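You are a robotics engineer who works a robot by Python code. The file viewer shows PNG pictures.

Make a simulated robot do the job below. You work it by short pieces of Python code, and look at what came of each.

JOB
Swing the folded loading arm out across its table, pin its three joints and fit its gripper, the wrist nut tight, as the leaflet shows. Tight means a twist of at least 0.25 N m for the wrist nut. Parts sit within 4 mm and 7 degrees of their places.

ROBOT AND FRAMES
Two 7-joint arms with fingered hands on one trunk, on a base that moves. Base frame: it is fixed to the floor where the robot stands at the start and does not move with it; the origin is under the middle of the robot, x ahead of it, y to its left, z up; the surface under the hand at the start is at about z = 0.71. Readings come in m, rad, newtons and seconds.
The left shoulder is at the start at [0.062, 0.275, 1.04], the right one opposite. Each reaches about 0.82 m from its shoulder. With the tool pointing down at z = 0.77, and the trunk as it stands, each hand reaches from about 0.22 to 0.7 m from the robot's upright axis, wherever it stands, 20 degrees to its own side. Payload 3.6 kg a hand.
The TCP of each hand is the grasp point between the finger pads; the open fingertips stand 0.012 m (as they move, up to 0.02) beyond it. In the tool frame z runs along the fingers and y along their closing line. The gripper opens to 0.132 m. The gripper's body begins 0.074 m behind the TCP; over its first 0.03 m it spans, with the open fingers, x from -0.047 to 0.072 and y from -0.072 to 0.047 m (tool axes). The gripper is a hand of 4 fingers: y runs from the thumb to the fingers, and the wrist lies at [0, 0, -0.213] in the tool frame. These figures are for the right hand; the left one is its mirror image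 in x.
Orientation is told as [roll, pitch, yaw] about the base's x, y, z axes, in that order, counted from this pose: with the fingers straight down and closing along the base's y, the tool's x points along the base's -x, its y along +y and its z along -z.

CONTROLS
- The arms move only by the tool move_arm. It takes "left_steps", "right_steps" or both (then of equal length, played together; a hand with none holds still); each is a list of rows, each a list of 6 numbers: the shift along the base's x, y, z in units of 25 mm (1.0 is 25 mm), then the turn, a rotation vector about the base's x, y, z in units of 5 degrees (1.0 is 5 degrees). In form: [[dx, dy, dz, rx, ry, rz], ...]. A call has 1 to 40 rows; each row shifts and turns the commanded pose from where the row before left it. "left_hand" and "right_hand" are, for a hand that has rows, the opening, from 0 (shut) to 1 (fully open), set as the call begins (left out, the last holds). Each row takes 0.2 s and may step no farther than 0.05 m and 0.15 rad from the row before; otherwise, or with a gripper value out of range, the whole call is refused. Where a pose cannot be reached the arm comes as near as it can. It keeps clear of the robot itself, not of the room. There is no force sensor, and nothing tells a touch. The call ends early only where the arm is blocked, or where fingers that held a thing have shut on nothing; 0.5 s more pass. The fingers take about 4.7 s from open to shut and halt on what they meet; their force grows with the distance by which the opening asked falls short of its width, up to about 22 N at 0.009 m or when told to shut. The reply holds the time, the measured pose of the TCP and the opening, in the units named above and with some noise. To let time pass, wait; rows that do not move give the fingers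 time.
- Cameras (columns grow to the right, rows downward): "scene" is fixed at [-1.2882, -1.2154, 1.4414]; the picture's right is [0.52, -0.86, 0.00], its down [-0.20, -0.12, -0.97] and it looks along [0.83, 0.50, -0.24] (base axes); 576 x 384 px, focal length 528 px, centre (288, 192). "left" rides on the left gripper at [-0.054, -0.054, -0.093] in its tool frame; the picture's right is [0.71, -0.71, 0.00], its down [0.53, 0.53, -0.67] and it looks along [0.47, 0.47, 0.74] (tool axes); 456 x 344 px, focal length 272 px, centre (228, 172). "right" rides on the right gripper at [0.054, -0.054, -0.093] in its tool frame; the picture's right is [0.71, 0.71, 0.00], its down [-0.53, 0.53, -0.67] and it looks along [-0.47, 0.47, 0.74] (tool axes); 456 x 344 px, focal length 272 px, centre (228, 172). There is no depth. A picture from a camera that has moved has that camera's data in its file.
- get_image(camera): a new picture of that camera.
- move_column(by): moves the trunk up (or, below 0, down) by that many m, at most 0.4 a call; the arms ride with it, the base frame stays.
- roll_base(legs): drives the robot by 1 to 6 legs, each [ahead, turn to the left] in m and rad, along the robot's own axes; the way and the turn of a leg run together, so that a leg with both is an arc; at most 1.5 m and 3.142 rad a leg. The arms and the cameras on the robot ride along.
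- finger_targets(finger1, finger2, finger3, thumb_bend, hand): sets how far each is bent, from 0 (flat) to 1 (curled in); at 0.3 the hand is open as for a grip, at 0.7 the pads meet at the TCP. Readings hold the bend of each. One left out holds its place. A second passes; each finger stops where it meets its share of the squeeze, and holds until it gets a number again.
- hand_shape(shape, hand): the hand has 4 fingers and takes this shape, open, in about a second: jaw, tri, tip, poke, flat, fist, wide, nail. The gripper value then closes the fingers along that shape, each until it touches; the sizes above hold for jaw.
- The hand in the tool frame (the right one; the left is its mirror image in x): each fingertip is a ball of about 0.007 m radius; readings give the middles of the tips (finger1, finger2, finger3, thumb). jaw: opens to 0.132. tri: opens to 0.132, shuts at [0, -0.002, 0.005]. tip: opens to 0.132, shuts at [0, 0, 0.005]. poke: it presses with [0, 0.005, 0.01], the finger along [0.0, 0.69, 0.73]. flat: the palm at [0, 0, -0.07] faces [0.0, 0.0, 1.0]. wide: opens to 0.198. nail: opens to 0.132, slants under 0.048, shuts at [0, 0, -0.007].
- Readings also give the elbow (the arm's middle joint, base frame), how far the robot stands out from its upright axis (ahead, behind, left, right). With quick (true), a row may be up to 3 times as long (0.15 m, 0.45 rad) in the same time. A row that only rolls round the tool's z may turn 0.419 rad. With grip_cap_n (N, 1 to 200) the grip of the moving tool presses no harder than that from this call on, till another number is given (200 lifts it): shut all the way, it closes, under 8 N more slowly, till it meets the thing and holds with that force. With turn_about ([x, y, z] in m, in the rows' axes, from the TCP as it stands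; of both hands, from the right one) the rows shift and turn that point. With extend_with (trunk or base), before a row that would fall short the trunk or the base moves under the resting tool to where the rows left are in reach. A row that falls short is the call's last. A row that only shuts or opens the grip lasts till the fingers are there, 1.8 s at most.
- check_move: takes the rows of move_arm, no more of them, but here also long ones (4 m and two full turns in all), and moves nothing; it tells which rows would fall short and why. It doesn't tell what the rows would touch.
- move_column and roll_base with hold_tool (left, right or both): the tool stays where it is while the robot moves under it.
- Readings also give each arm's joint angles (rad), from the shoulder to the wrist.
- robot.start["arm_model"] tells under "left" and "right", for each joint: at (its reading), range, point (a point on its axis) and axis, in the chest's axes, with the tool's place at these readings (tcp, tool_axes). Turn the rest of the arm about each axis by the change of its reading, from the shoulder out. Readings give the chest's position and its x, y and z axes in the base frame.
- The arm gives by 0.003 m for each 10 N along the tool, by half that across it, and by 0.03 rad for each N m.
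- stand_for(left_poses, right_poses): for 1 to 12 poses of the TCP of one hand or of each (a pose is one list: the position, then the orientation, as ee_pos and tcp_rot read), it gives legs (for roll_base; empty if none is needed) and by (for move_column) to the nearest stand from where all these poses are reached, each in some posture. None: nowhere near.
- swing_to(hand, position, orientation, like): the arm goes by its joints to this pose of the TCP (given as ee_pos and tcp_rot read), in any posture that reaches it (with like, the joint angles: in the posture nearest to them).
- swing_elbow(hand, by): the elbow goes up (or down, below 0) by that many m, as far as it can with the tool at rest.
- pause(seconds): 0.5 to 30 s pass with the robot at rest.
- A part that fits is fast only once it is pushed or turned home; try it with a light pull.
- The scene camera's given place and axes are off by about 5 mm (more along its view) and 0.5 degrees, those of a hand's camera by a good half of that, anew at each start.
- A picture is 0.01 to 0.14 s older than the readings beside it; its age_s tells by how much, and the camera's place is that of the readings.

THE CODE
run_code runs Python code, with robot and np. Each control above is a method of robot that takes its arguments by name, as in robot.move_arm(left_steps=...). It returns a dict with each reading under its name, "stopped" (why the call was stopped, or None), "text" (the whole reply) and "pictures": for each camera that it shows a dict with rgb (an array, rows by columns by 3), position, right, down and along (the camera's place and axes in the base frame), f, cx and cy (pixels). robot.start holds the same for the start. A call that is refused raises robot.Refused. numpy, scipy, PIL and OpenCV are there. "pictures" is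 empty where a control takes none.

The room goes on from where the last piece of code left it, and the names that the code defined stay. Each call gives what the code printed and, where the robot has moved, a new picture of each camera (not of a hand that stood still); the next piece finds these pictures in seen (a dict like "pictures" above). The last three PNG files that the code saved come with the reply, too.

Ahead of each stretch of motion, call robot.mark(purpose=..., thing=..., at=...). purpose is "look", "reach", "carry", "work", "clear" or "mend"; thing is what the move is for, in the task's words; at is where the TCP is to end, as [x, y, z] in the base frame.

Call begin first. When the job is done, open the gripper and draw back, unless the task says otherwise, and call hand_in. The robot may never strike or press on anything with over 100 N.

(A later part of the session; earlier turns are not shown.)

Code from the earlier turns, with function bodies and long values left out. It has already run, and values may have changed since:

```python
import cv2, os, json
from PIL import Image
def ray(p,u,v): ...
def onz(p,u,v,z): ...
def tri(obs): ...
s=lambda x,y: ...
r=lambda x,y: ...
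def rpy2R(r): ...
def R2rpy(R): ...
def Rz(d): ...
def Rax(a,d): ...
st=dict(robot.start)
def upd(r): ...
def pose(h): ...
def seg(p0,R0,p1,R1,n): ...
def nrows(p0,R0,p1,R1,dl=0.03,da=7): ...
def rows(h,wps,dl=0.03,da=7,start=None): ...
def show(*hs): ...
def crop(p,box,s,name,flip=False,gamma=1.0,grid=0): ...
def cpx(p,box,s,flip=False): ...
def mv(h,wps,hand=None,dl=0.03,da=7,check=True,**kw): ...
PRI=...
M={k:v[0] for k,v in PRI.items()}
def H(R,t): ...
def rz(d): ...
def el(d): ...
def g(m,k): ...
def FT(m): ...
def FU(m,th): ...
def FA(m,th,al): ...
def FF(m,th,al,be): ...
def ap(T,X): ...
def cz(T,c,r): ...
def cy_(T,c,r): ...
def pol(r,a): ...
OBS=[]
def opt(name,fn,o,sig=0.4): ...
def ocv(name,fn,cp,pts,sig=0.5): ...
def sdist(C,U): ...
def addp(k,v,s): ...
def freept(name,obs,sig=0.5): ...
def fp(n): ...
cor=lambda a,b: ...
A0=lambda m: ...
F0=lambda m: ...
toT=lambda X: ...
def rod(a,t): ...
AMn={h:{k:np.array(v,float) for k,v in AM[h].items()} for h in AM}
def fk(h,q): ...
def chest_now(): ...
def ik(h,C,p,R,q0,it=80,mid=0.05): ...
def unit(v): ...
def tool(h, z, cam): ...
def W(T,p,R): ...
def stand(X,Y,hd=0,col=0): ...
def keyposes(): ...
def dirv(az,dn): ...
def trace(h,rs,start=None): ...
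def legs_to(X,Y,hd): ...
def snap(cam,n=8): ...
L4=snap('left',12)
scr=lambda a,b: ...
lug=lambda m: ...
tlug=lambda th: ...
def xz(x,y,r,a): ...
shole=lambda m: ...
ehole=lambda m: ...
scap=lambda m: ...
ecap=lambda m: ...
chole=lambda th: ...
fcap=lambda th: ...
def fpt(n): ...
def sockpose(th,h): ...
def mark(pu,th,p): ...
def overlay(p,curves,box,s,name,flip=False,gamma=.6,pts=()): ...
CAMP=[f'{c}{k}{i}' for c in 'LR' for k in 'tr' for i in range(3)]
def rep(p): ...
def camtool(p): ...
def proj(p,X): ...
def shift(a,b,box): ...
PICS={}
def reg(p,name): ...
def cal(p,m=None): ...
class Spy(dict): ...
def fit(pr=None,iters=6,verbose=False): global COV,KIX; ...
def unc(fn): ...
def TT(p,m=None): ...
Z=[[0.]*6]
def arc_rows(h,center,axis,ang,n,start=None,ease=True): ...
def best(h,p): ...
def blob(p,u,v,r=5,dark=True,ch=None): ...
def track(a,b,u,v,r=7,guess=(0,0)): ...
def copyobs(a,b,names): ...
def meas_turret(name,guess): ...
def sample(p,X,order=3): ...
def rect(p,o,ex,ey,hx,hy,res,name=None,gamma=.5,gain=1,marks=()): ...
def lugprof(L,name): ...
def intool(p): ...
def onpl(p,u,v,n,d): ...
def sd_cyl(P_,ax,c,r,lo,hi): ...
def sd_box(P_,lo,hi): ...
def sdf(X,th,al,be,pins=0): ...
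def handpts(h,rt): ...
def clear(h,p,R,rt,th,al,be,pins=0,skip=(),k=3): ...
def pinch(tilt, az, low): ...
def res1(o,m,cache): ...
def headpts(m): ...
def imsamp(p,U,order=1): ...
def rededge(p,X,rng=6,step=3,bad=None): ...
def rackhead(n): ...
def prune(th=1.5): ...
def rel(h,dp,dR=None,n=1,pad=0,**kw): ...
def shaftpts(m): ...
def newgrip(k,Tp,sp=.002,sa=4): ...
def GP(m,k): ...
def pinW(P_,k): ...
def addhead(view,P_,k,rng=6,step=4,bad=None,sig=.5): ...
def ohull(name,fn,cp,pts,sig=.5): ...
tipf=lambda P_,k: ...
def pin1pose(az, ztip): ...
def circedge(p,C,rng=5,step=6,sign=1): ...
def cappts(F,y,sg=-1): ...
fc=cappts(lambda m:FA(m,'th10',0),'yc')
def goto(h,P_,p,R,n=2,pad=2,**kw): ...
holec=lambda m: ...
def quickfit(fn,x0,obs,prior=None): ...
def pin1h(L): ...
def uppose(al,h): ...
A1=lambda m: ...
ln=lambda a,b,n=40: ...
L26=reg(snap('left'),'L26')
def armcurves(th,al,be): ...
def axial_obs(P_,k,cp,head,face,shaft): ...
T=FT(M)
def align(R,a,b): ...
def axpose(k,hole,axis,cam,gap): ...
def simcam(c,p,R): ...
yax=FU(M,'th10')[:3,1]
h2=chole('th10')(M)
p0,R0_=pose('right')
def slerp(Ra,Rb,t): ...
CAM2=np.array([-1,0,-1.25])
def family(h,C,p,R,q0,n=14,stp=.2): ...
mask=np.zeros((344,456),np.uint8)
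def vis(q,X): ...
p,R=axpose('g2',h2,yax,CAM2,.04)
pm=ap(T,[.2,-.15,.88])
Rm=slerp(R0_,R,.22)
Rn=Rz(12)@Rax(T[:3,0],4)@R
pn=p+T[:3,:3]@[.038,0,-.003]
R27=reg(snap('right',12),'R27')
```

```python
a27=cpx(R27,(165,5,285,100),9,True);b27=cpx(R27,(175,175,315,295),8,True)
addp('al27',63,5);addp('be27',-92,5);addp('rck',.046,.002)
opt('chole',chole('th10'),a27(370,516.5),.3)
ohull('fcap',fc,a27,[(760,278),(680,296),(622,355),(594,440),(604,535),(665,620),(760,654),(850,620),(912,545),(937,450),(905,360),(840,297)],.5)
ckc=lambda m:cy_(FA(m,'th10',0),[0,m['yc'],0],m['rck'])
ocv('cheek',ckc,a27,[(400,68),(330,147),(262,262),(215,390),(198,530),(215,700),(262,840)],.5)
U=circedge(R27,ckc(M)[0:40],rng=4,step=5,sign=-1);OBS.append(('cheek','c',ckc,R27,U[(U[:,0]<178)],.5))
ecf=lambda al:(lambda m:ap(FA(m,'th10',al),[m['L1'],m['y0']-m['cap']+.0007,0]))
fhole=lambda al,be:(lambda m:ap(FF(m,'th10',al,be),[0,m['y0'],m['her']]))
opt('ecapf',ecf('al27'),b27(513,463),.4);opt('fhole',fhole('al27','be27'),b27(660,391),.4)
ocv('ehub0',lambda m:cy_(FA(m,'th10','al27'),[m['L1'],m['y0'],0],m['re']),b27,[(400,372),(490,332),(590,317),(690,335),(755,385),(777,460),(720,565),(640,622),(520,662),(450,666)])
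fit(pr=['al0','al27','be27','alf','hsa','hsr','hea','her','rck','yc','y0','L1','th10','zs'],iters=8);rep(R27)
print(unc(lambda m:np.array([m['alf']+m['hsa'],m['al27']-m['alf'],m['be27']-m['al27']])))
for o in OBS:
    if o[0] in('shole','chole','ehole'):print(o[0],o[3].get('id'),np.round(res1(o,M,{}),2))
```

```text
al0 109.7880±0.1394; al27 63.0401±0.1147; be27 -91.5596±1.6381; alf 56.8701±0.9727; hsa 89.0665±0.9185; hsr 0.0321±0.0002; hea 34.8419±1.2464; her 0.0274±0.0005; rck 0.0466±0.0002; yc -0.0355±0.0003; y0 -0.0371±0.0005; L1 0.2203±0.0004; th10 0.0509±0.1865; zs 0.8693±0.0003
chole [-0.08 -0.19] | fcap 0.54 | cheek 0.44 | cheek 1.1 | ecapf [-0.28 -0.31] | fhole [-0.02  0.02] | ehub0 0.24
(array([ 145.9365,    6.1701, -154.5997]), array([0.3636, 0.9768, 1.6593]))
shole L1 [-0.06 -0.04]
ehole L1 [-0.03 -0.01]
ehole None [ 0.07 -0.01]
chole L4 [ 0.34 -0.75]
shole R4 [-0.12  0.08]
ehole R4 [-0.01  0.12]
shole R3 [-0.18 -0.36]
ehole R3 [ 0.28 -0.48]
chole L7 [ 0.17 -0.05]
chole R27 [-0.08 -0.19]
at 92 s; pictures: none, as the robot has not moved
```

```python
idx=[i for i,o in enumerate(OBS) if o[0]=='cheek'];print(OBS[idx[1]][4].round(),res1(OBS[idx[1]],M,{}));OBS.pop(idx[1])
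OBS[:]=[o for o in OBS if not(o[0]=='chole' and o[3] is L4)]
fit(pr=['al27','alf','hsa','hsr','zs','yc'],iters=5);print(unc(lambda m:np.array([m['alf']+m['hsa'],m['al27']-m['alf']])))
U10=FU(M,'th10');shc=ap(U10,[0,0,M['zs']]);yax=U10[:3,1]
rs,pe=arc_rows('left',shc,yax,7.0,7,start=best('left',L26))
mark('work','loading arm',pe)
upd(robot.move_arm(left_steps=rs+Z));show('left');print(st['left_fingertips'],pe)
def meas_al(name,guess):
    P_=reg(snap('right',12),'R'+name);addp('al'+name,guess,5)
    d=np.array(track(R27,P_,*a27(370,516.5)[1:],r=10)[1:])-a27(370,516.5)[1:];d2=shift(R27,P_,(178,24,222,72));print(d,d2)
    for o in list(OBS):
        if o[3] is R27 and o[0] in('chole','fcap','cheek'):OBS.append((*o[:3],P_,o[4]+(d if o[0]!='fcap' else d2),o[5]))
    u0=np.array(b27(513,463)[1:]);gs=proj(cal(P_),ecf(guess)(M))-u0
    t=blob(P_,*(u0+gs),r=14,dark=False,ch=0);t0=blob(R27,*u0,r=14,dark=False,ch=0);print(t[1:],t0[1:],u0)
    opt('ecapf',ecf('al'+name),t,.4);fit(pr=['al27','al'+name,'alf'],iters=4)
    overlay(P_,[cy_(FA(M,'th10','al'+name),[M['L1'],M['y0'],0],M['re'])],(175,195,295,285),8,'b.png',flip=True,pts=[ecf('al'+name)(M)]);return P_
R28=meas_al('28',56.)
```

```text
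[[157.  97.]
 [166. 100.]
 [175. 105.]] [1.9098 0.002  0.0153]
al27 62.9883±0.1166; alf 56.6833±0.9822; hsa 89.0162±0.9231; hsr 0.0320±0.0002; zs 0.8694±0.0003; yc -0.0354±0.0003
(array([145.6995,   6.305 ]), array([0.3783, 0.986 ]))
t 94.6 stopped None
left [0.7448, 0.1543, 0.9785] [-43.8 -34.5 -50.2] w 0.048 bend [0.57, 0.57, 0.57, 0.56] q [1.785, 0.625, -1.396, 1.079, -0.639, 0.951, -1.756] elb [0.6634, 0.5669, 1.0969]
[[-0.0289, 0.0, 0.0039], [0.0001, 0.0291, 0.004], [0.029, 0.0001, 0.0038], [-0.0003, -0.0291, 0.0039]] [0.7441 0.153  0.9784]
[-0.1064 -0.1698] [ 0.0329 -0.0222]
(np.float64(229.59140148950573), np.float64(243.20306096996046)) (np.float64(251.1475269152754), np.float64(237.65226851129484)) [250.875 237.125]
al27 62.9733±0.1150; al28 56.0824±0.1501; alf 56.7261±0.9606
at 95 s; pictures: scene, left, b.png
```

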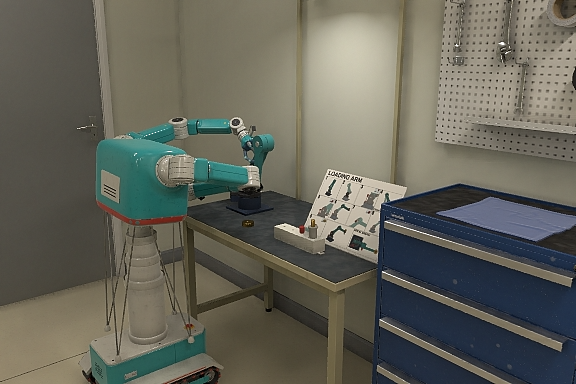

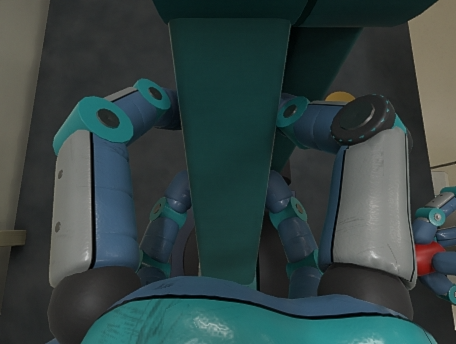

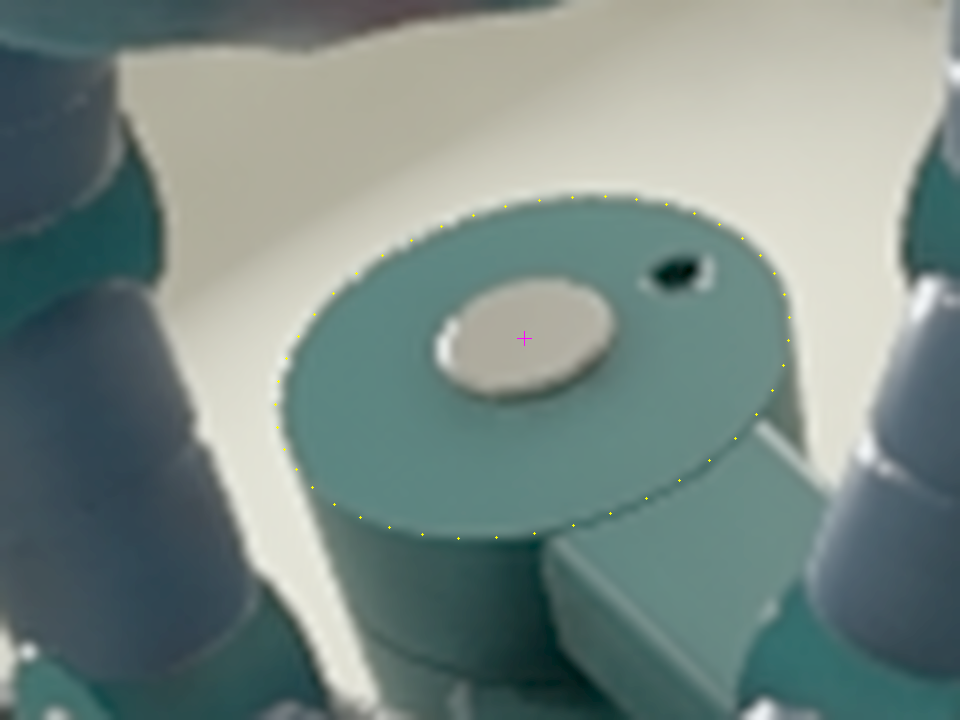

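```python
b28=cpx(R28,(175,195,295,285),8,True);addp('be28',-99,5)
opt('fhole',fhole('al28','be28'),b28(677,273),.4)
e28=lambda m:cy_(FA(m,'th10','al28'),[m['L1'],m['y0'],0],m['re'])
ocv('ehub0',e28,b28,[(279,400),(310,318),(400,247),(500,207),(600,195),(700,216),(765,262),(789,325),(745,428),(650,497),(550,532),(460,538),(360,518),(300,470)])
s0=pose('left');rs,pe=arc_rows('left',shc,yax,0.5,1,start=s0,ease=False)
upd(robot.move_arm(left_steps=rs+Z))
s0=pose('left');rs,pe=arc_rows('left',shc,yax,-2,2,start=s0,ease=False);s1_=trace('left',rs,s0)[-1]
pb=s1_[0]-.05*s1_[1][:,2];pk,Rk=W(T,[-.18,-.04,.99],tool('left',dirv(15,-25),[0,0,1]))
r2_=rows('left',[(pb,None,3),(pk,Rk)],start=s1_)
print([clear('left',a,b,[.048]*4,0,56,-99,pins=1,k=1)[0] for a,b in trace('left',r2_,s1_)])
c=robot.check_move(left_steps=rs+Z*2+r2_)['text'];assert c.startswith('every'),c
mark('clear','loading arm',pk)
upd(robot.move_arm(left_steps=rs+Z*2+r2_,left_hand=.62));show('left')
R29=meas_al('29',55.6)
```

```text
[(7.0, 'upper', 'f3d'), (13.9, 'upper', 'thd'), (28.0, 'upper', 'thd'), (41.7, 'upper', 'f2d'), (49.9, 'cheek', 'f3d'), (53.5, 'cheek', 'f3d'), (60.6, 'cheek', 'f3d'), (70.4, 'cheek', 'f3d'), (82.3, 'cheek', 'f3d'), (95.9, 'cheek', 'f3d'), (110.9, 'cheek', 'f3d'), (126.9, 'cheek', 'f3d')]
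t 99.2 stopped None
left [0.7735, 0.3961, 0.9889] [-122.6  -39.8   18.4] w 0.0813 bend [0.46, 0.46, 0.45, 0.45] q [0.646, 0.951, -0.468, 1.646, -0.024, 0.782, -2.588] elb [0.5833, 0.7951, 0.8752]
[ 1.422  -0.4403] [ 1.5305 -0.29  ]
(np.float64(228.65831494904933), np.float64(243.77956367965822)) (np.float64(251.1475269152754), np.float64(237.65226851129484)) [250.875 237.125]
al27 62.9772±0.1115; al29 55.4616±0.1495; alf 56.5635±0.9494
at 99 s; pictures: scene, left, b.png
```

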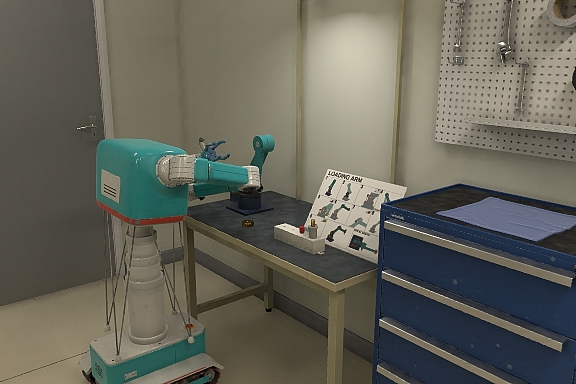

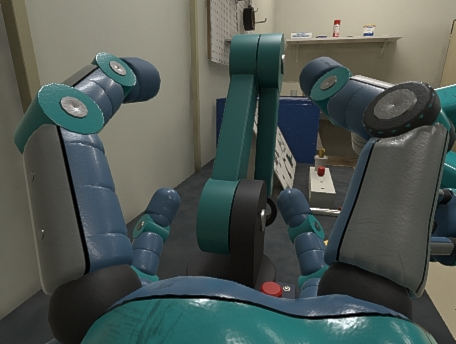

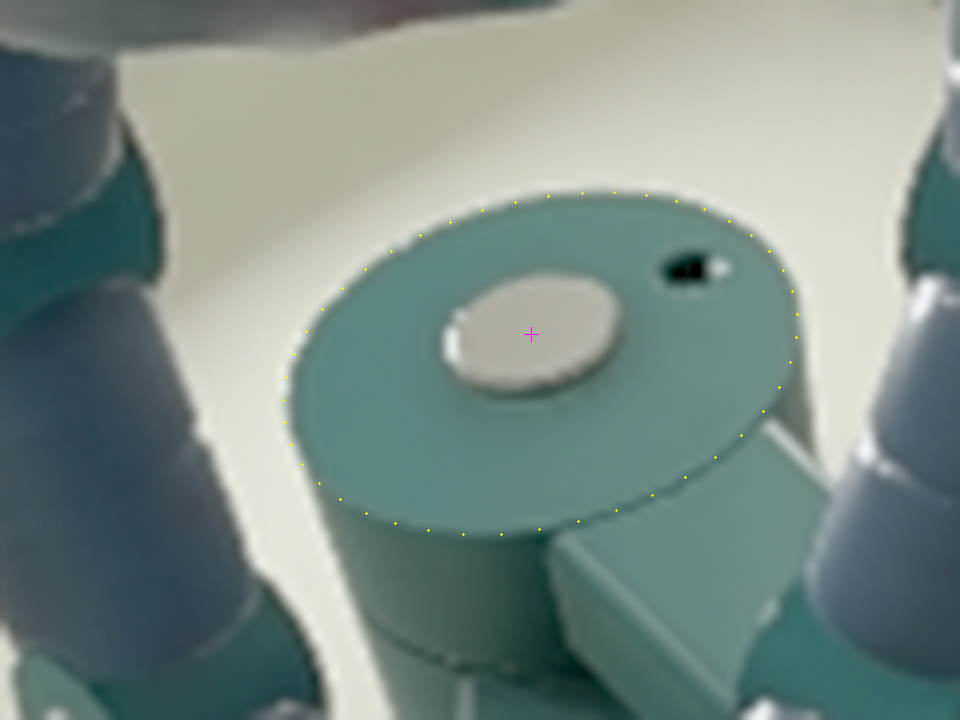

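```python
yax=FU(M,'th10')[:3,1];h2=chole('th10')(M);p,R=axpose('g2',h2,yax,CAM2,.02)
mark('carry','pin',p)
r_=upd(robot.roll_base(legs=[[-.09,0]],hold_tool='right'));show('right','left');print(toT([*st['robot x, y, heading'][:2],0]))
print(robot.check_move(right_steps=rows('right',[(p,R),(*axpose('g2',h2,yax,CAM2,-.055),1)]))['text'])
mv('right',[(p,R)],dl=.012,da=3);upd(robot.pause(seconds=.5))
R30=reg(snap('right',10),'R30');L30=reg(snap('left',10),'L30')
def pinpts(P_,k): Tp=pinW(P_,k)(M);return [ap(Tp,headpts(M))[::4],ap(Tp,shaftpts(M))[48::4]]
overlay(R30,pinpts(R30,'g2')[1:]+[fc(M)[::4]],(155,35,275,120),9,'a.png',flip=True,pts=[h2],gamma=.5)
u,v=proj(cal(L30),h2).astype(int);B30=(u-35,v-35,u+75,v+35);print(B30)
overlay(L30,pinpts(R30,'g2'),B30,10,'b.png',pts=[h2],gamma=.6)
```

```text
t 102.2 stopped None
right [0.6152, 0.2526, 0.8808] [ 93.9  -6.4 -98.9] w 0.0148 bend [0.67, 0.65, 0.65, 0.66] q [1.466, 0.422, -1.66, 1.95, -0.349, -1.698, 1.77] elb [0.367, 0.0166, 0.9694]
left [0.6902, 0.4254, 0.9889] [-122.8  -39.9   18.6] w 0.0813 bend [0.46, 0.46, 0.45, 0.45] q [0.649, 0.949, -0.468, 1.648, -0.024, 0.782, -2.588] elb [0.4986, 0.8247, 0.8746]
[ 0.0152 -0.6631  0.    ]
every row is in reach
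right fingertips at the last pose, as now bent (base frame): [[0.726, 0.27, 0.886], [0.723, 0.259, 0.904], [0.717, 0.244, 0.889], [0.722, 0.256, 0.875]]
t 104.5 stopped None
right [0.6467, 0.2826, 0.8859] [  89.7   -6.2 -110.4] w 0.0147 bend [0.67, 0.65, 0.65, 0.66] q [1.489, 0.195, -1.531, 1.679, -0.182, -1.808, 1.682] elb [0.3866, 0.0842, 0.9565]
(np.int64(148), np.int64(172), np.int64(258), np.int64(242))
at 105 s; pictures: scene, right, left, a.png, b.png
```

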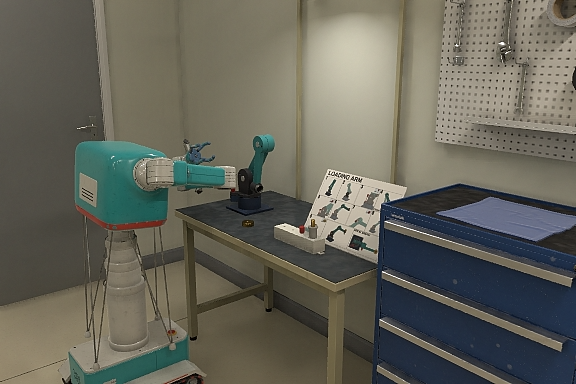

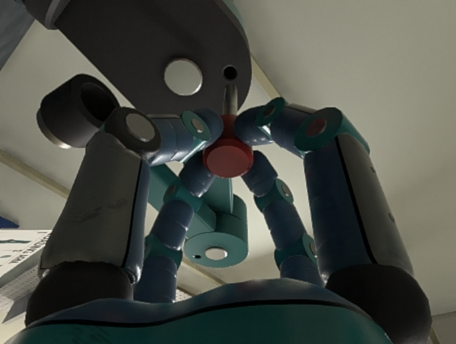

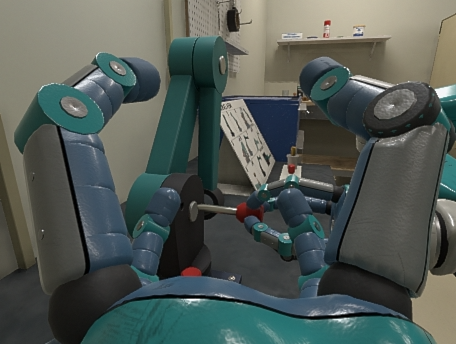

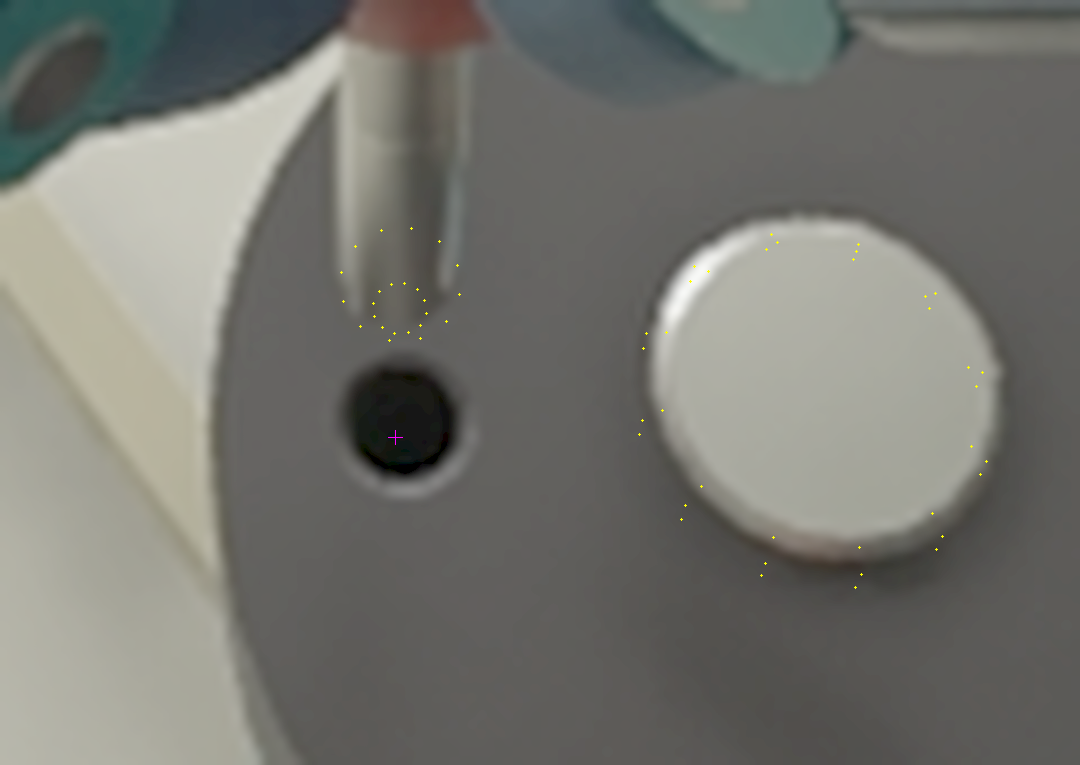

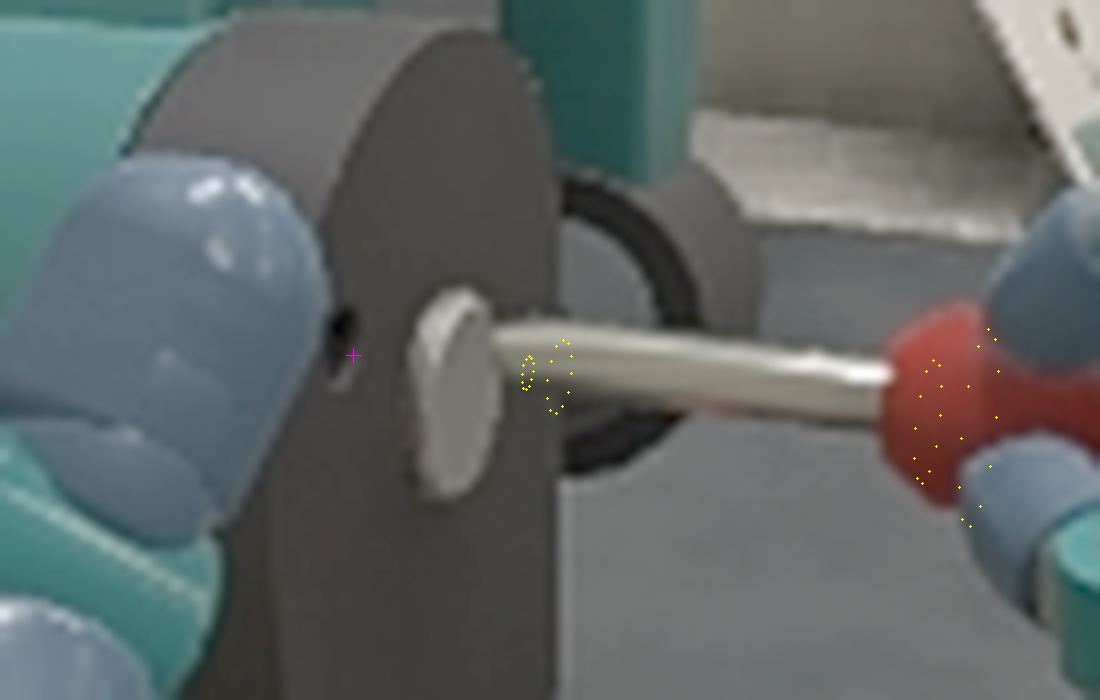

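```python
a30=cpx(R30,(155,35,275,120),9,True);l30=cpx(L30,B30,10)
for k in PRI:
    if k[0]=='_' and k[1:-2] in PICS and k[-2]=='t':PRI[k]=(0,.0007)
def reg(p,name):
    p['id']=name;PICS[name]=p
    for i in range(3): addp(f'_{name}t{i}',0,.0007);addp(f'_{name}r{i}',0,.05)
    return p
opt('chole',chole('th10'),a30(404,422),.3)
ohull('fcap',fc,a30,[(800,214),(730,228),(672,280),(648,360),(668,450),(740,530),(840,562),(925,541),(985,470),(1001,380),(965,290),(890,231)],.5)
ocv('cheek',ckc,a30,[(310,112),(250,225),(218,345),(212,470),(228,590)],.5)
ohull('shaft',lambda m:ap(pinW(R30,'g2')(m),shaftpts(m)),a30,[(336,150),(340,250),(471,150),(466,240)],.4)
opt('chole',chole('th10'),l30(342,347),.5);opt('fcap',fcap('th10'),l30(466,397),.5)
ohull('shaft',lambda m:ap(pinW(R30,'g2')(m),shaftpts(m)),l30,[(493,350),(560,318),(700,334),(850,349),(720,415),(850,429)],.3)
ohull('headm',lambda m:ap(pinW(R30,'g2')(m),headpts(m)),l30,[(962,299),(920,318),(888,350),(881,430),(905,478),(940,505)],.4)
fit(pr=['lsh','hh','yc','alf','th10']+CAMP,iters=8);rep(R30);rep(L30)
def report(P_,k,hole):
    print('tip-hole',unc(lambda m:FT(m)[:3,:3].T@(tipf(P_,k)(m)-hole(m))),'dir',unc(lambda m:np.degrees(FU(m,'th10')[:3,:3].T@-pinW(P_,k)(m)[:3,2])))
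report(R30,'g2',chole('th10'))
print({k:np.round([M[f'_{k}t{i}']*1000 for i in range(3)],1).tolist() for k in('R27','R28','R29','R30','L30')},TT(R30)[:3,3],st['right_ee_pos'],GP(M,'g2')[:3,3],M['alf']+M['hsa'])
overlay(L30,pinpts(R30,'g2'),B30,10,'b.png',pts=[chole('th10')(M)],gamma=.6)
```

```text
lsh 0.0462±0.0005; hh 0.0282±0.0003; yc -0.0352±0.0003; alf 56.5518±0.9468; th10 0.0242±0.1783; Lt0 0.0010±0.0007; Lt1 0.0015±0.0007; Lt2 -0.0034±0.0007; Lr0 0.0939±0.0799; Lr1 0.2090±0.0732; Lr2 -0.2804±0.0639; Rt0 0.0009±0.0004; Rt1 0.0044±0.0004; Rt2 0.0001±0.0005; Rr0 0.0395±0.0586; Rr1 0.0497±0.0695; Rr2 -0.0555±0.0604
chole [-0.    0.27] | fcap 0.44 | cheek 0.53 | shaft 0.23
chole [ 0.57 -0.73] | fcap [ 0.42 -0.66] | shaft 0.17 | headm 0.3
tip-hole (array([ 0.0001, -0.0185,  0.001 ]), array([0.0003, 0.0006, 0.0003])) dir (array([-0.2658, 57.2945, -0.2792]), array([0.2838, 0.002 , 0.2267]))
{'R27': [-0.5, -0.4, 0.9], 'R28': [-0.1, -0.5, 1.0], 'R29': [1.1, 0.4, -0.8], 'R30': [1.5, 0.0, -0.0], 'L30': [-0.6, 0.4, -1.2]} [0.6461 0.2828 0.8863] [0.6471, 0.2829, 0.8863] [-0.0011  0.0025 -0.0049] 145.80215698245112
at 105 s; pictures: b.png
```

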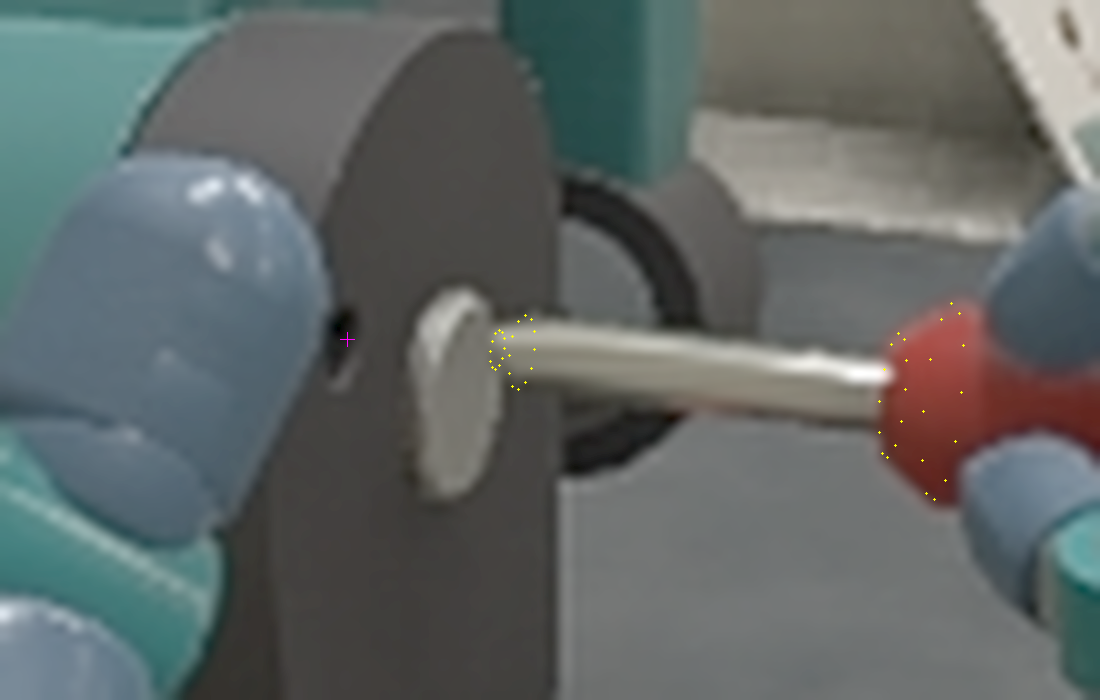

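```python
T=FT(M)
rel('right',T[:3,:3]@[-.0002,.0165,-.0012],n=4,pad=2)
R31=reg(snap('right',10),'R31');L31=reg(snap('left',10),'L31')
overlay(R31,pinpts(R31,'g2')[1:],(205,60,255,115),16,'a.png',flip=True,gamma=.5)
overlay(L31,[],(165,190,235,230),16,'b.png',gamma=.6)
```

```text
t 106.8 stopped None
right [0.6625, 0.2776, 0.8868] [  89.7   -6.2 -110.4] w 0.0148 bend [0.67, 0.65, 0.65, 0.66] q [1.487, 0.199, -1.52, 1.625, -0.182, -1.751, 1.682] elb [0.3866, 0.0865, 0.9579]
at 107 s; pictures: scene, right, a.png, b.png
```

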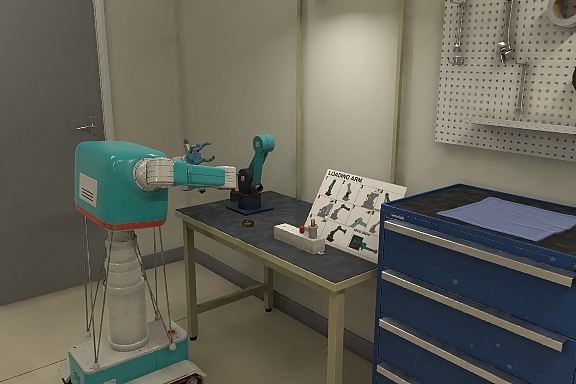

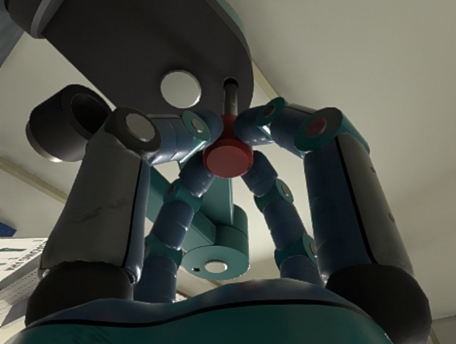

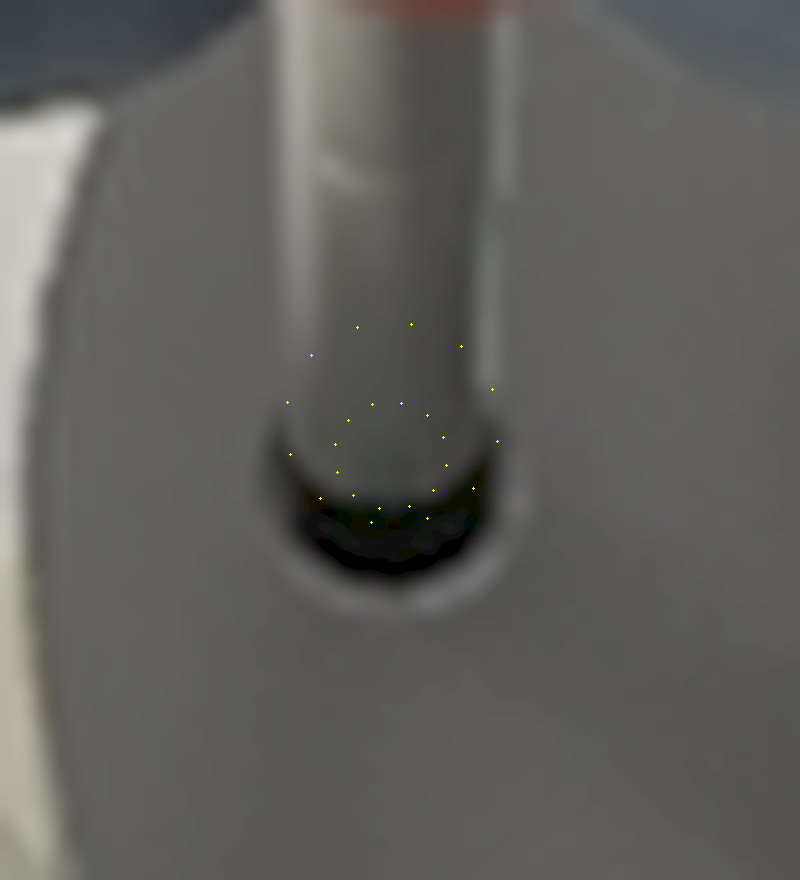

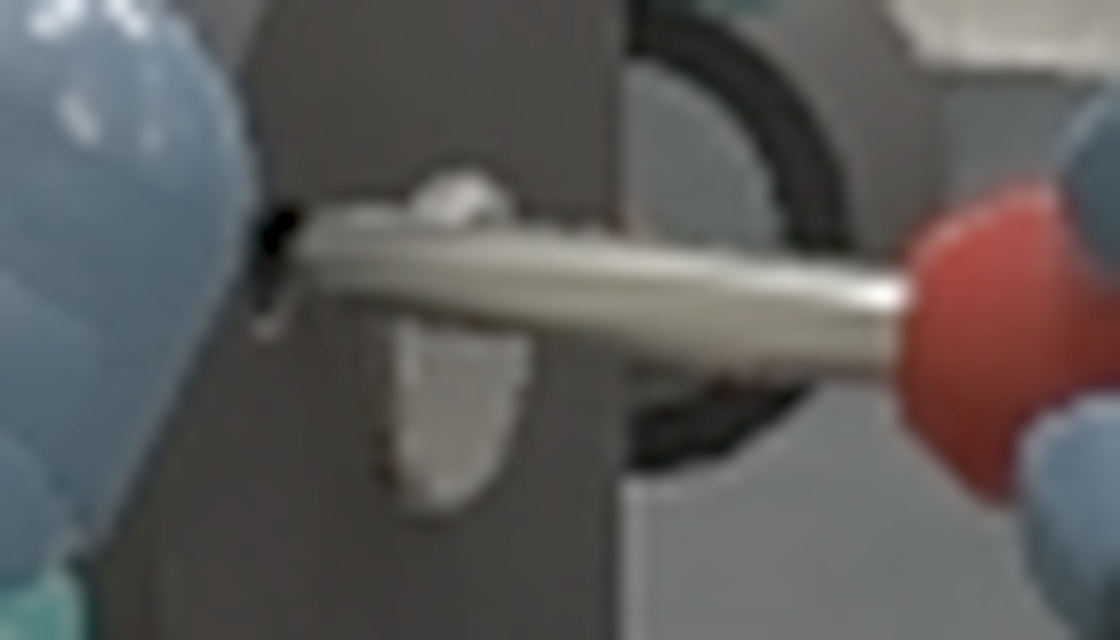

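```python
mark('work','pin',pose('right')[0]+T[:3,1]*.048)
p0,R0_=pose('right')
rs=rows('right',[(p0+T[:3,:3]@[-.0004,.002,-.0007],None,1),(p0+T[:3,:3]@[-.0004,.038,-.0008],None,8)])
upd(robot.move_arm(right_steps=rs+Z));show('right');print(T[:3,:3].T@(pose('right')[0]-p0),st['right_fingertips'])
R32=reg(snap('right',10),'R32');L32=reg(snap('left',10),'L32');print(shift(R31,R32,(208,140,248,172)))
overlay(L32,[],(165,190,235,230),14,'b.png',gamma=.6)
```

```text
t 109.3 stopped None
right [0.6983, 0.2659, 0.8858] [  89.7   -6.2 -110.4] w 0.0148 bend [0.67, 0.65, 0.65, 0.66] q [1.497, 0.197, -1.513, 1.496, -0.169, -1.623, 1.7] elb [0.3863, 0.0847, 0.9602]
[-0.0008  0.0377 -0.001 ] [[0.0128, -0.0001, 0.0038], [-0.0006, 0.0151, 0.0056], [-0.0147, -0.0004, 0.0052], [0.0, -0.0124, 0.0055]]
[0.103  0.0474]
at 109 s; pictures: scene, right, b.png
```

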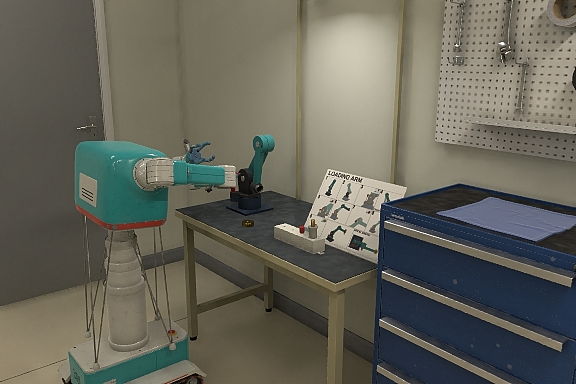

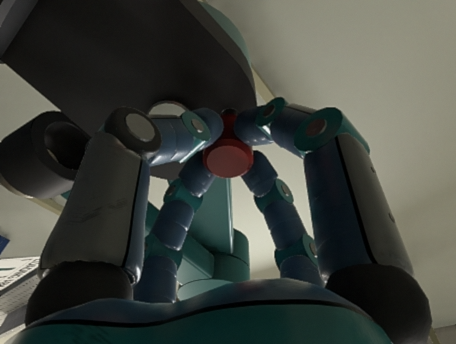

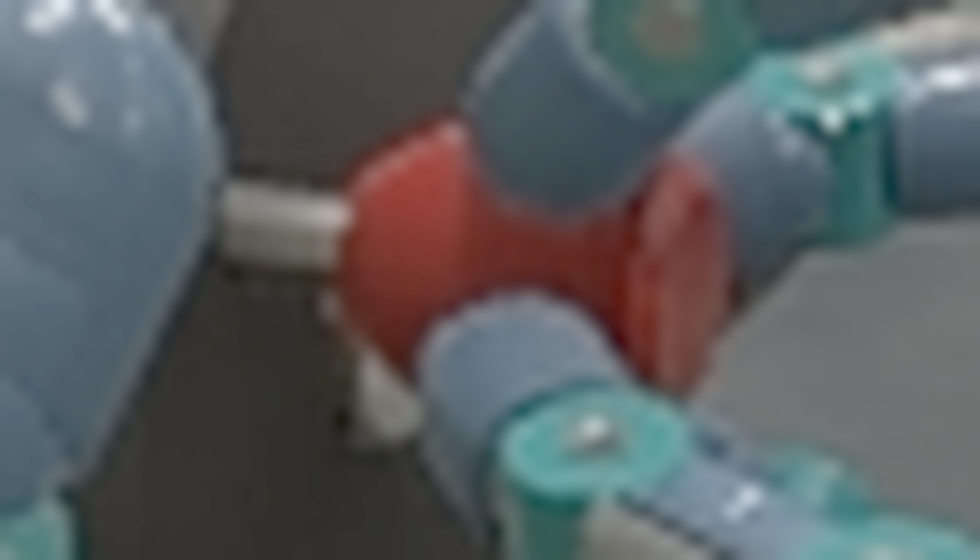

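```python
p0=pose('right')[0]
rel('right',T[:3,1]*.0175,n=5,pad=1);print(T[:3,:3].T@(pose('right')[0]-p0))
R33=snap('right');L33=snap('left',10);print('in hand',shift(R32,R33,(208,140,248,172)))
rel('right',-T[:3,1]*.0095,n=3,pad=1);print(T[:3,:3].T@(pose('right')[0]-p0))
R34=snap('right');L34=snap('left',10);print('in hand',shift(R32,R34,(208,140,248,172)))
def pin2home(): return ap(H(FU(M,'th10')[:3,:3]@Rax([1,0,0],90),chole('th10')(M)),headpts(M))[::3]
for L_,n_ in((L33,'a.png'),(L34,'b.png')):
    q=dict(L30);q['rgb']=L_['rgb'];overlay(q,[pin2home()],(165,185,235,230),14,n_,gamma=.6)
```

```text
t 111.0 stopped None
right [0.7103, 0.2629, 0.8868] [  89.7   -6.2 -110.4] w 0.015 bend [0.67, 0.65, 0.65, 0.66] q [1.496, 0.19, -1.504, 1.442, -0.171, -1.576, 1.7] elb [0.3861, 0.085, 0.9646]
[-0.0011  0.0123  0.001 ]
in hand [-0.2267  1.2524]
t 112.3 stopped None
right [0.7066, 0.2631, 0.8854] [  89.7   -6.2 -110.4] w 0.0149 bend [0.67, 0.65, 0.65, 0.66] q [1.492, 0.195, -1.503, 1.464, -0.176, -1.593, 1.695] elb [0.3882, 0.0845, 0.9618]
[-0.0001  0.0088 -0.0004]
in hand [0.0646 0.226 ]
at 112 s; pictures: scene, right, a.png, b.png
```

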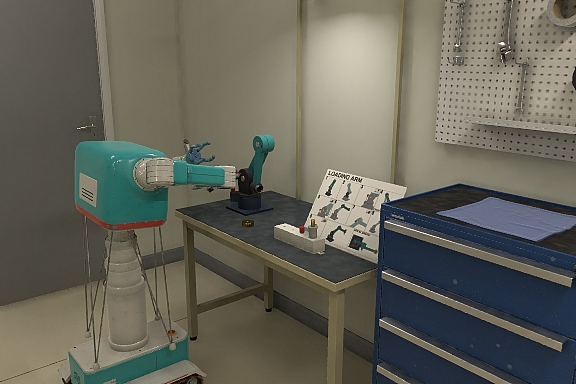

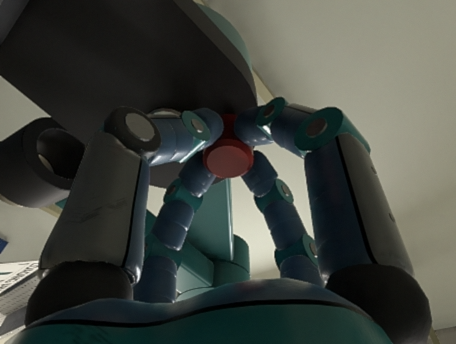

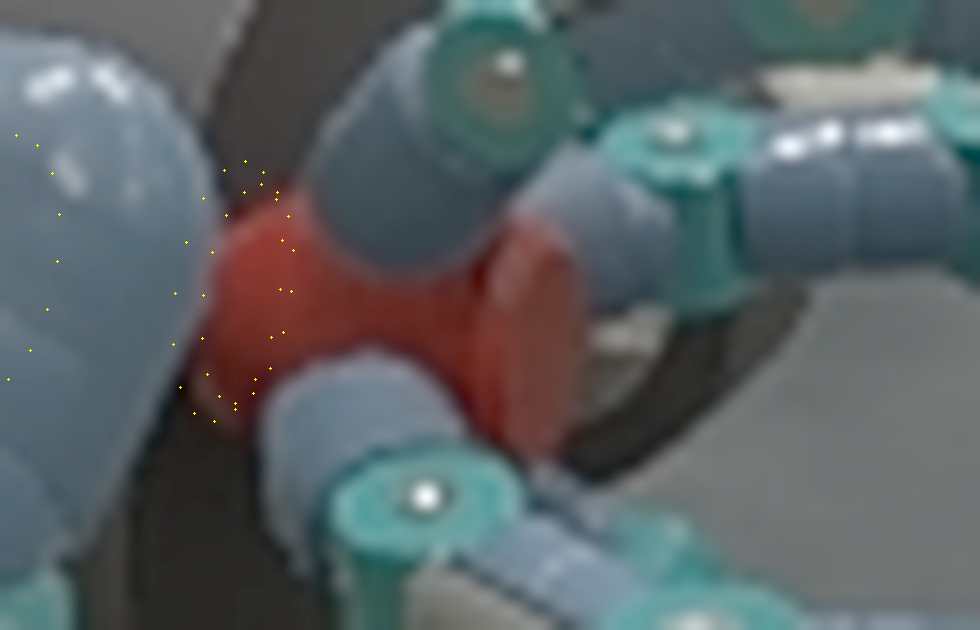

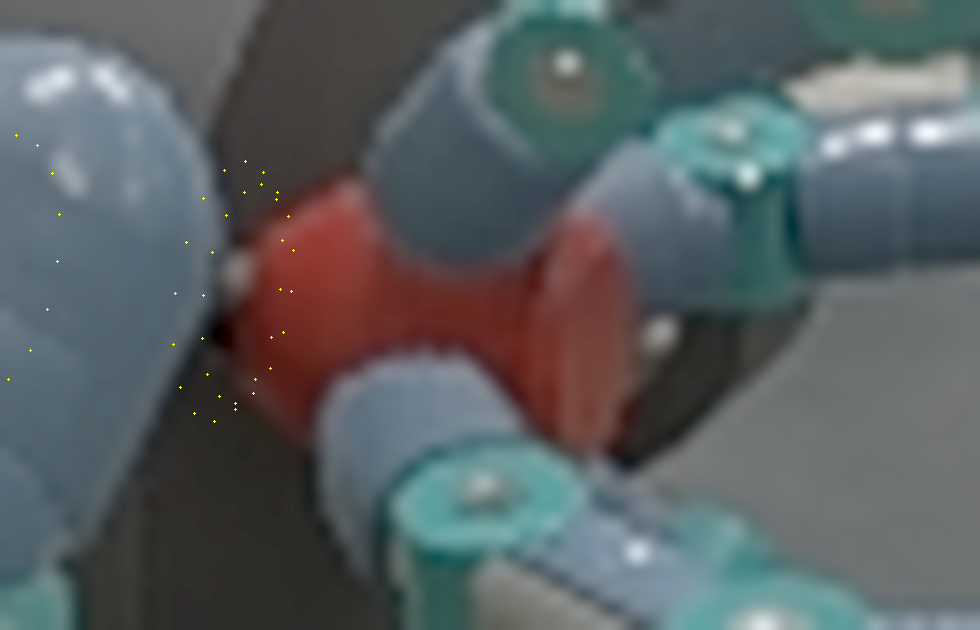

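```python
Y=T[:3,1]
rel('right',-Y*.018,n=4)
rel('right',Y*.0325,n=9,pad=3);print(T[:3,:3].T@(pose('right')[0]-p0))
R35=snap('right');L35=snap('left',10);print('in hand',shift(R32,R35,(208,140,248,172)))
rel('right',-Y*.010,n=3,pad=1);print(T[:3,:3].T@(pose('right')[0]-p0))
R36=snap('right');L36=snap('left',10);print('in hand',shift(R32,R36,(208,140,248,172)))
rel('right',-Y*.0023,n=2,pad=1);print(T[:3,:3].T@(pose('right')[0]-p0))
R37=snap('right');L37=snap('left',10);print('in hand',shift(R32,R37,(208,140,248,172)))
def redshift(a,b,box):
    x0,y0,x1,y1=box;f=lambda p:(p['rgb'][...,0].astype(np.float32)-p['rgb'][...,1]);w=np.array([[1,0,x0],[0,1,y0]],np.float32)
    cc,w=cv2.findTransformECC(f(a)[y0:y1,x0:x1].copy(),f(b),w,cv2.MOTION_TRANSLATION,(3,100,1e-6),None,3);return w[:,2]-[x0,y0]
for n_,L_ in(('33',L33),('34',L34),('35',L35),('37',L37)):print(n_,redshift(L36,L_,(194,198,214,222))-shift(L36,L_,(160,168,205,186)))
Image.fromarray(np.vstack([cv2.resize(L_['rgb'][192:224,165:235],None,fx=12,fy=12,interpolation=cv2.INTER_LANCZOS4) for L_ in(L35,L36,L37)])).save('a.png')
```

```text
t 113.6 stopped None
right [0.6886, 0.2695, 0.8845] [  89.7   -6.2 -110.4] w 0.0149 bend [0.67, 0.65, 0.65, 0.66] q [1.494, 0.199, -1.518, 1.527, -0.173, -1.655, 1.7] elb [0.3861, 0.0823, 0.9608]
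t 116.2 stopped None
right [0.7118, 0.2634, 0.8855] [  89.7   -6.2 -110.4] w 0.0155 bend [0.67, 0.65, 0.65, 0.66] q [1.492, 0.188, -1.501, 1.431, -0.176, -1.566, 1.698] elb [0.3894, 0.086, 0.9606]
[-0.0021  0.0136 -0.0003]
in hand [-0.1662  2.5305]
t 117.1 stopped None
right [0.7091, 0.2622, 0.8851] [  89.6   -6.3 -110.5] w 0.0154 bend [0.67, 0.65, 0.65, 0.66] q [1.489, 0.192, -1.497, 1.447, -0.182, -1.58, 1.693] elb [0.3877, 0.0867, 0.962]
[-0.0001  0.0114 -0.0007]
in hand [-0.2015  2.1162]
t 117.8 stopped None
right [0.7086, 0.2621, 0.8853] [  89.6   -6.2 -110.6] w 0.0155 bend [0.67, 0.65, 0.65, 0.66] q [1.503, 0.194, -1.513, 1.452, -0.166, -1.585, 1.707] elb [0.3882, 0.085, 0.9619]
[ 0.0002  0.011  -0.0005]
in hand [-0.2663  2.1855]
33 [-0.3477  0.3362]
34 [1.3561 0.4616]
35 [-0.476   0.5726]
37 [0.1693 0.0781]
at 118 s; pictures: scene, right, a.png
```

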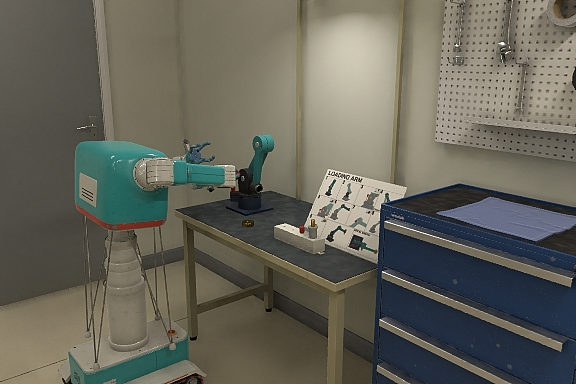

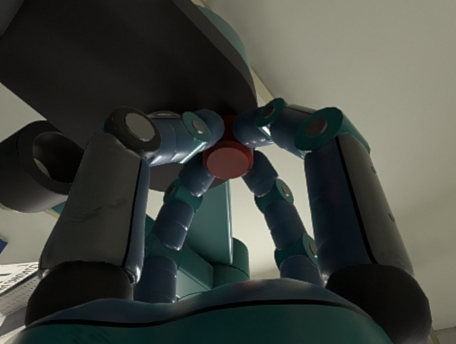

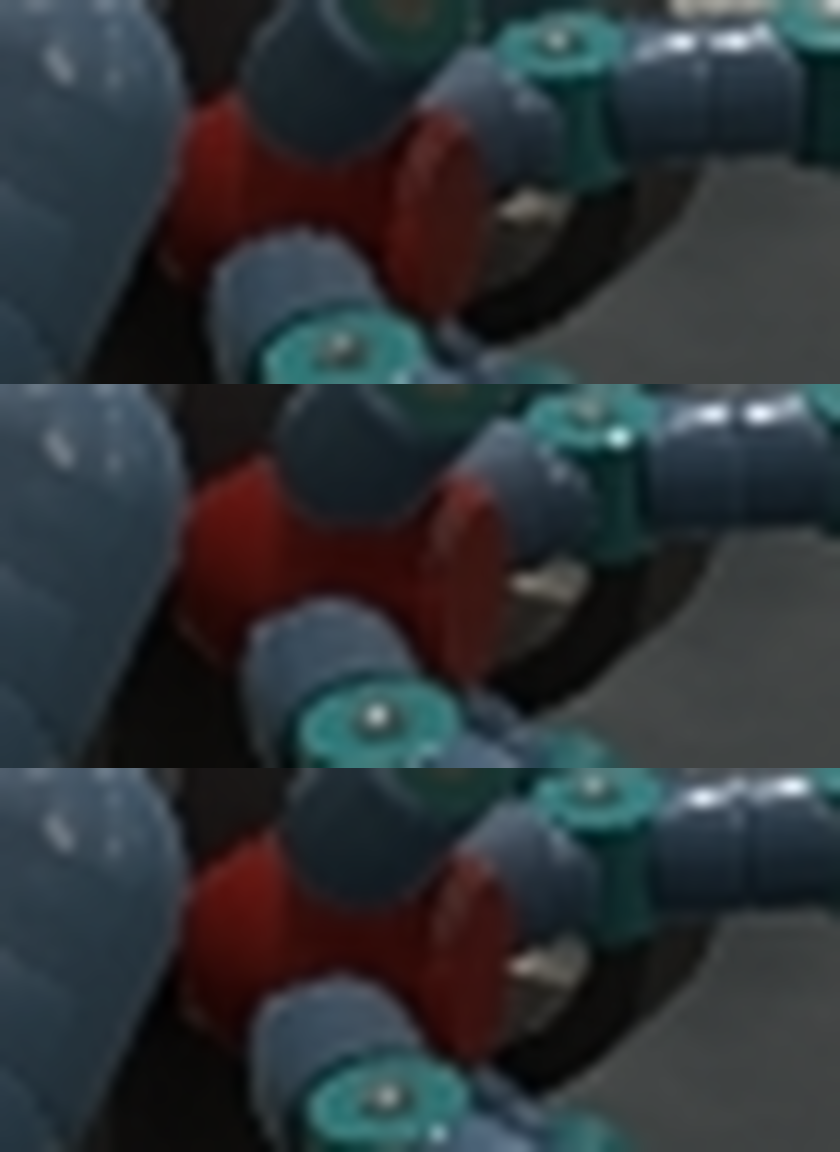

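```python
rel('right',-Y*.0025,n=2,pad=1);print(T[:3,:3].T@(pose('right')[0]-p0))
R38=snap('right');L38=snap('left',10);print('in hand',shift(R32,R38,(208,140,248,172)))
for n_,L_ in(('37',L37),('38',L38)):print(n_,redshift(L36,L_,(194,198,214,222)),shift(L36,L_,(160,168,205,186)))
Image.fromarray(np.vstack([cv2.resize(L_['rgb'][192:224,165:235],None,fx=12,fy=12,interpolation=cv2.INTER_LANCZOS4) for L_ in(L37,L38)])).save('a.png')
```

```text
t 118.7 stopped None
right [0.7076, 0.2626, 0.8864] [  89.6   -6.3 -110.5] w 0.0155 bend [0.67, 0.65, 0.65, 0.66] q [1.501, 0.195, -1.513, 1.461, -0.168, -1.593, 1.705] elb [0.3901, 0.0841, 0.9612]
[0.     0.0099 0.0006]
in hand [-0.2006  2.1597]
37 [ 0.6037 -0.3024] [ 0.4344 -0.3805]
38 [2.7594 0.0937] [ 1.4675 -0.2513]
at 119 s; pictures: scene, a.png
```

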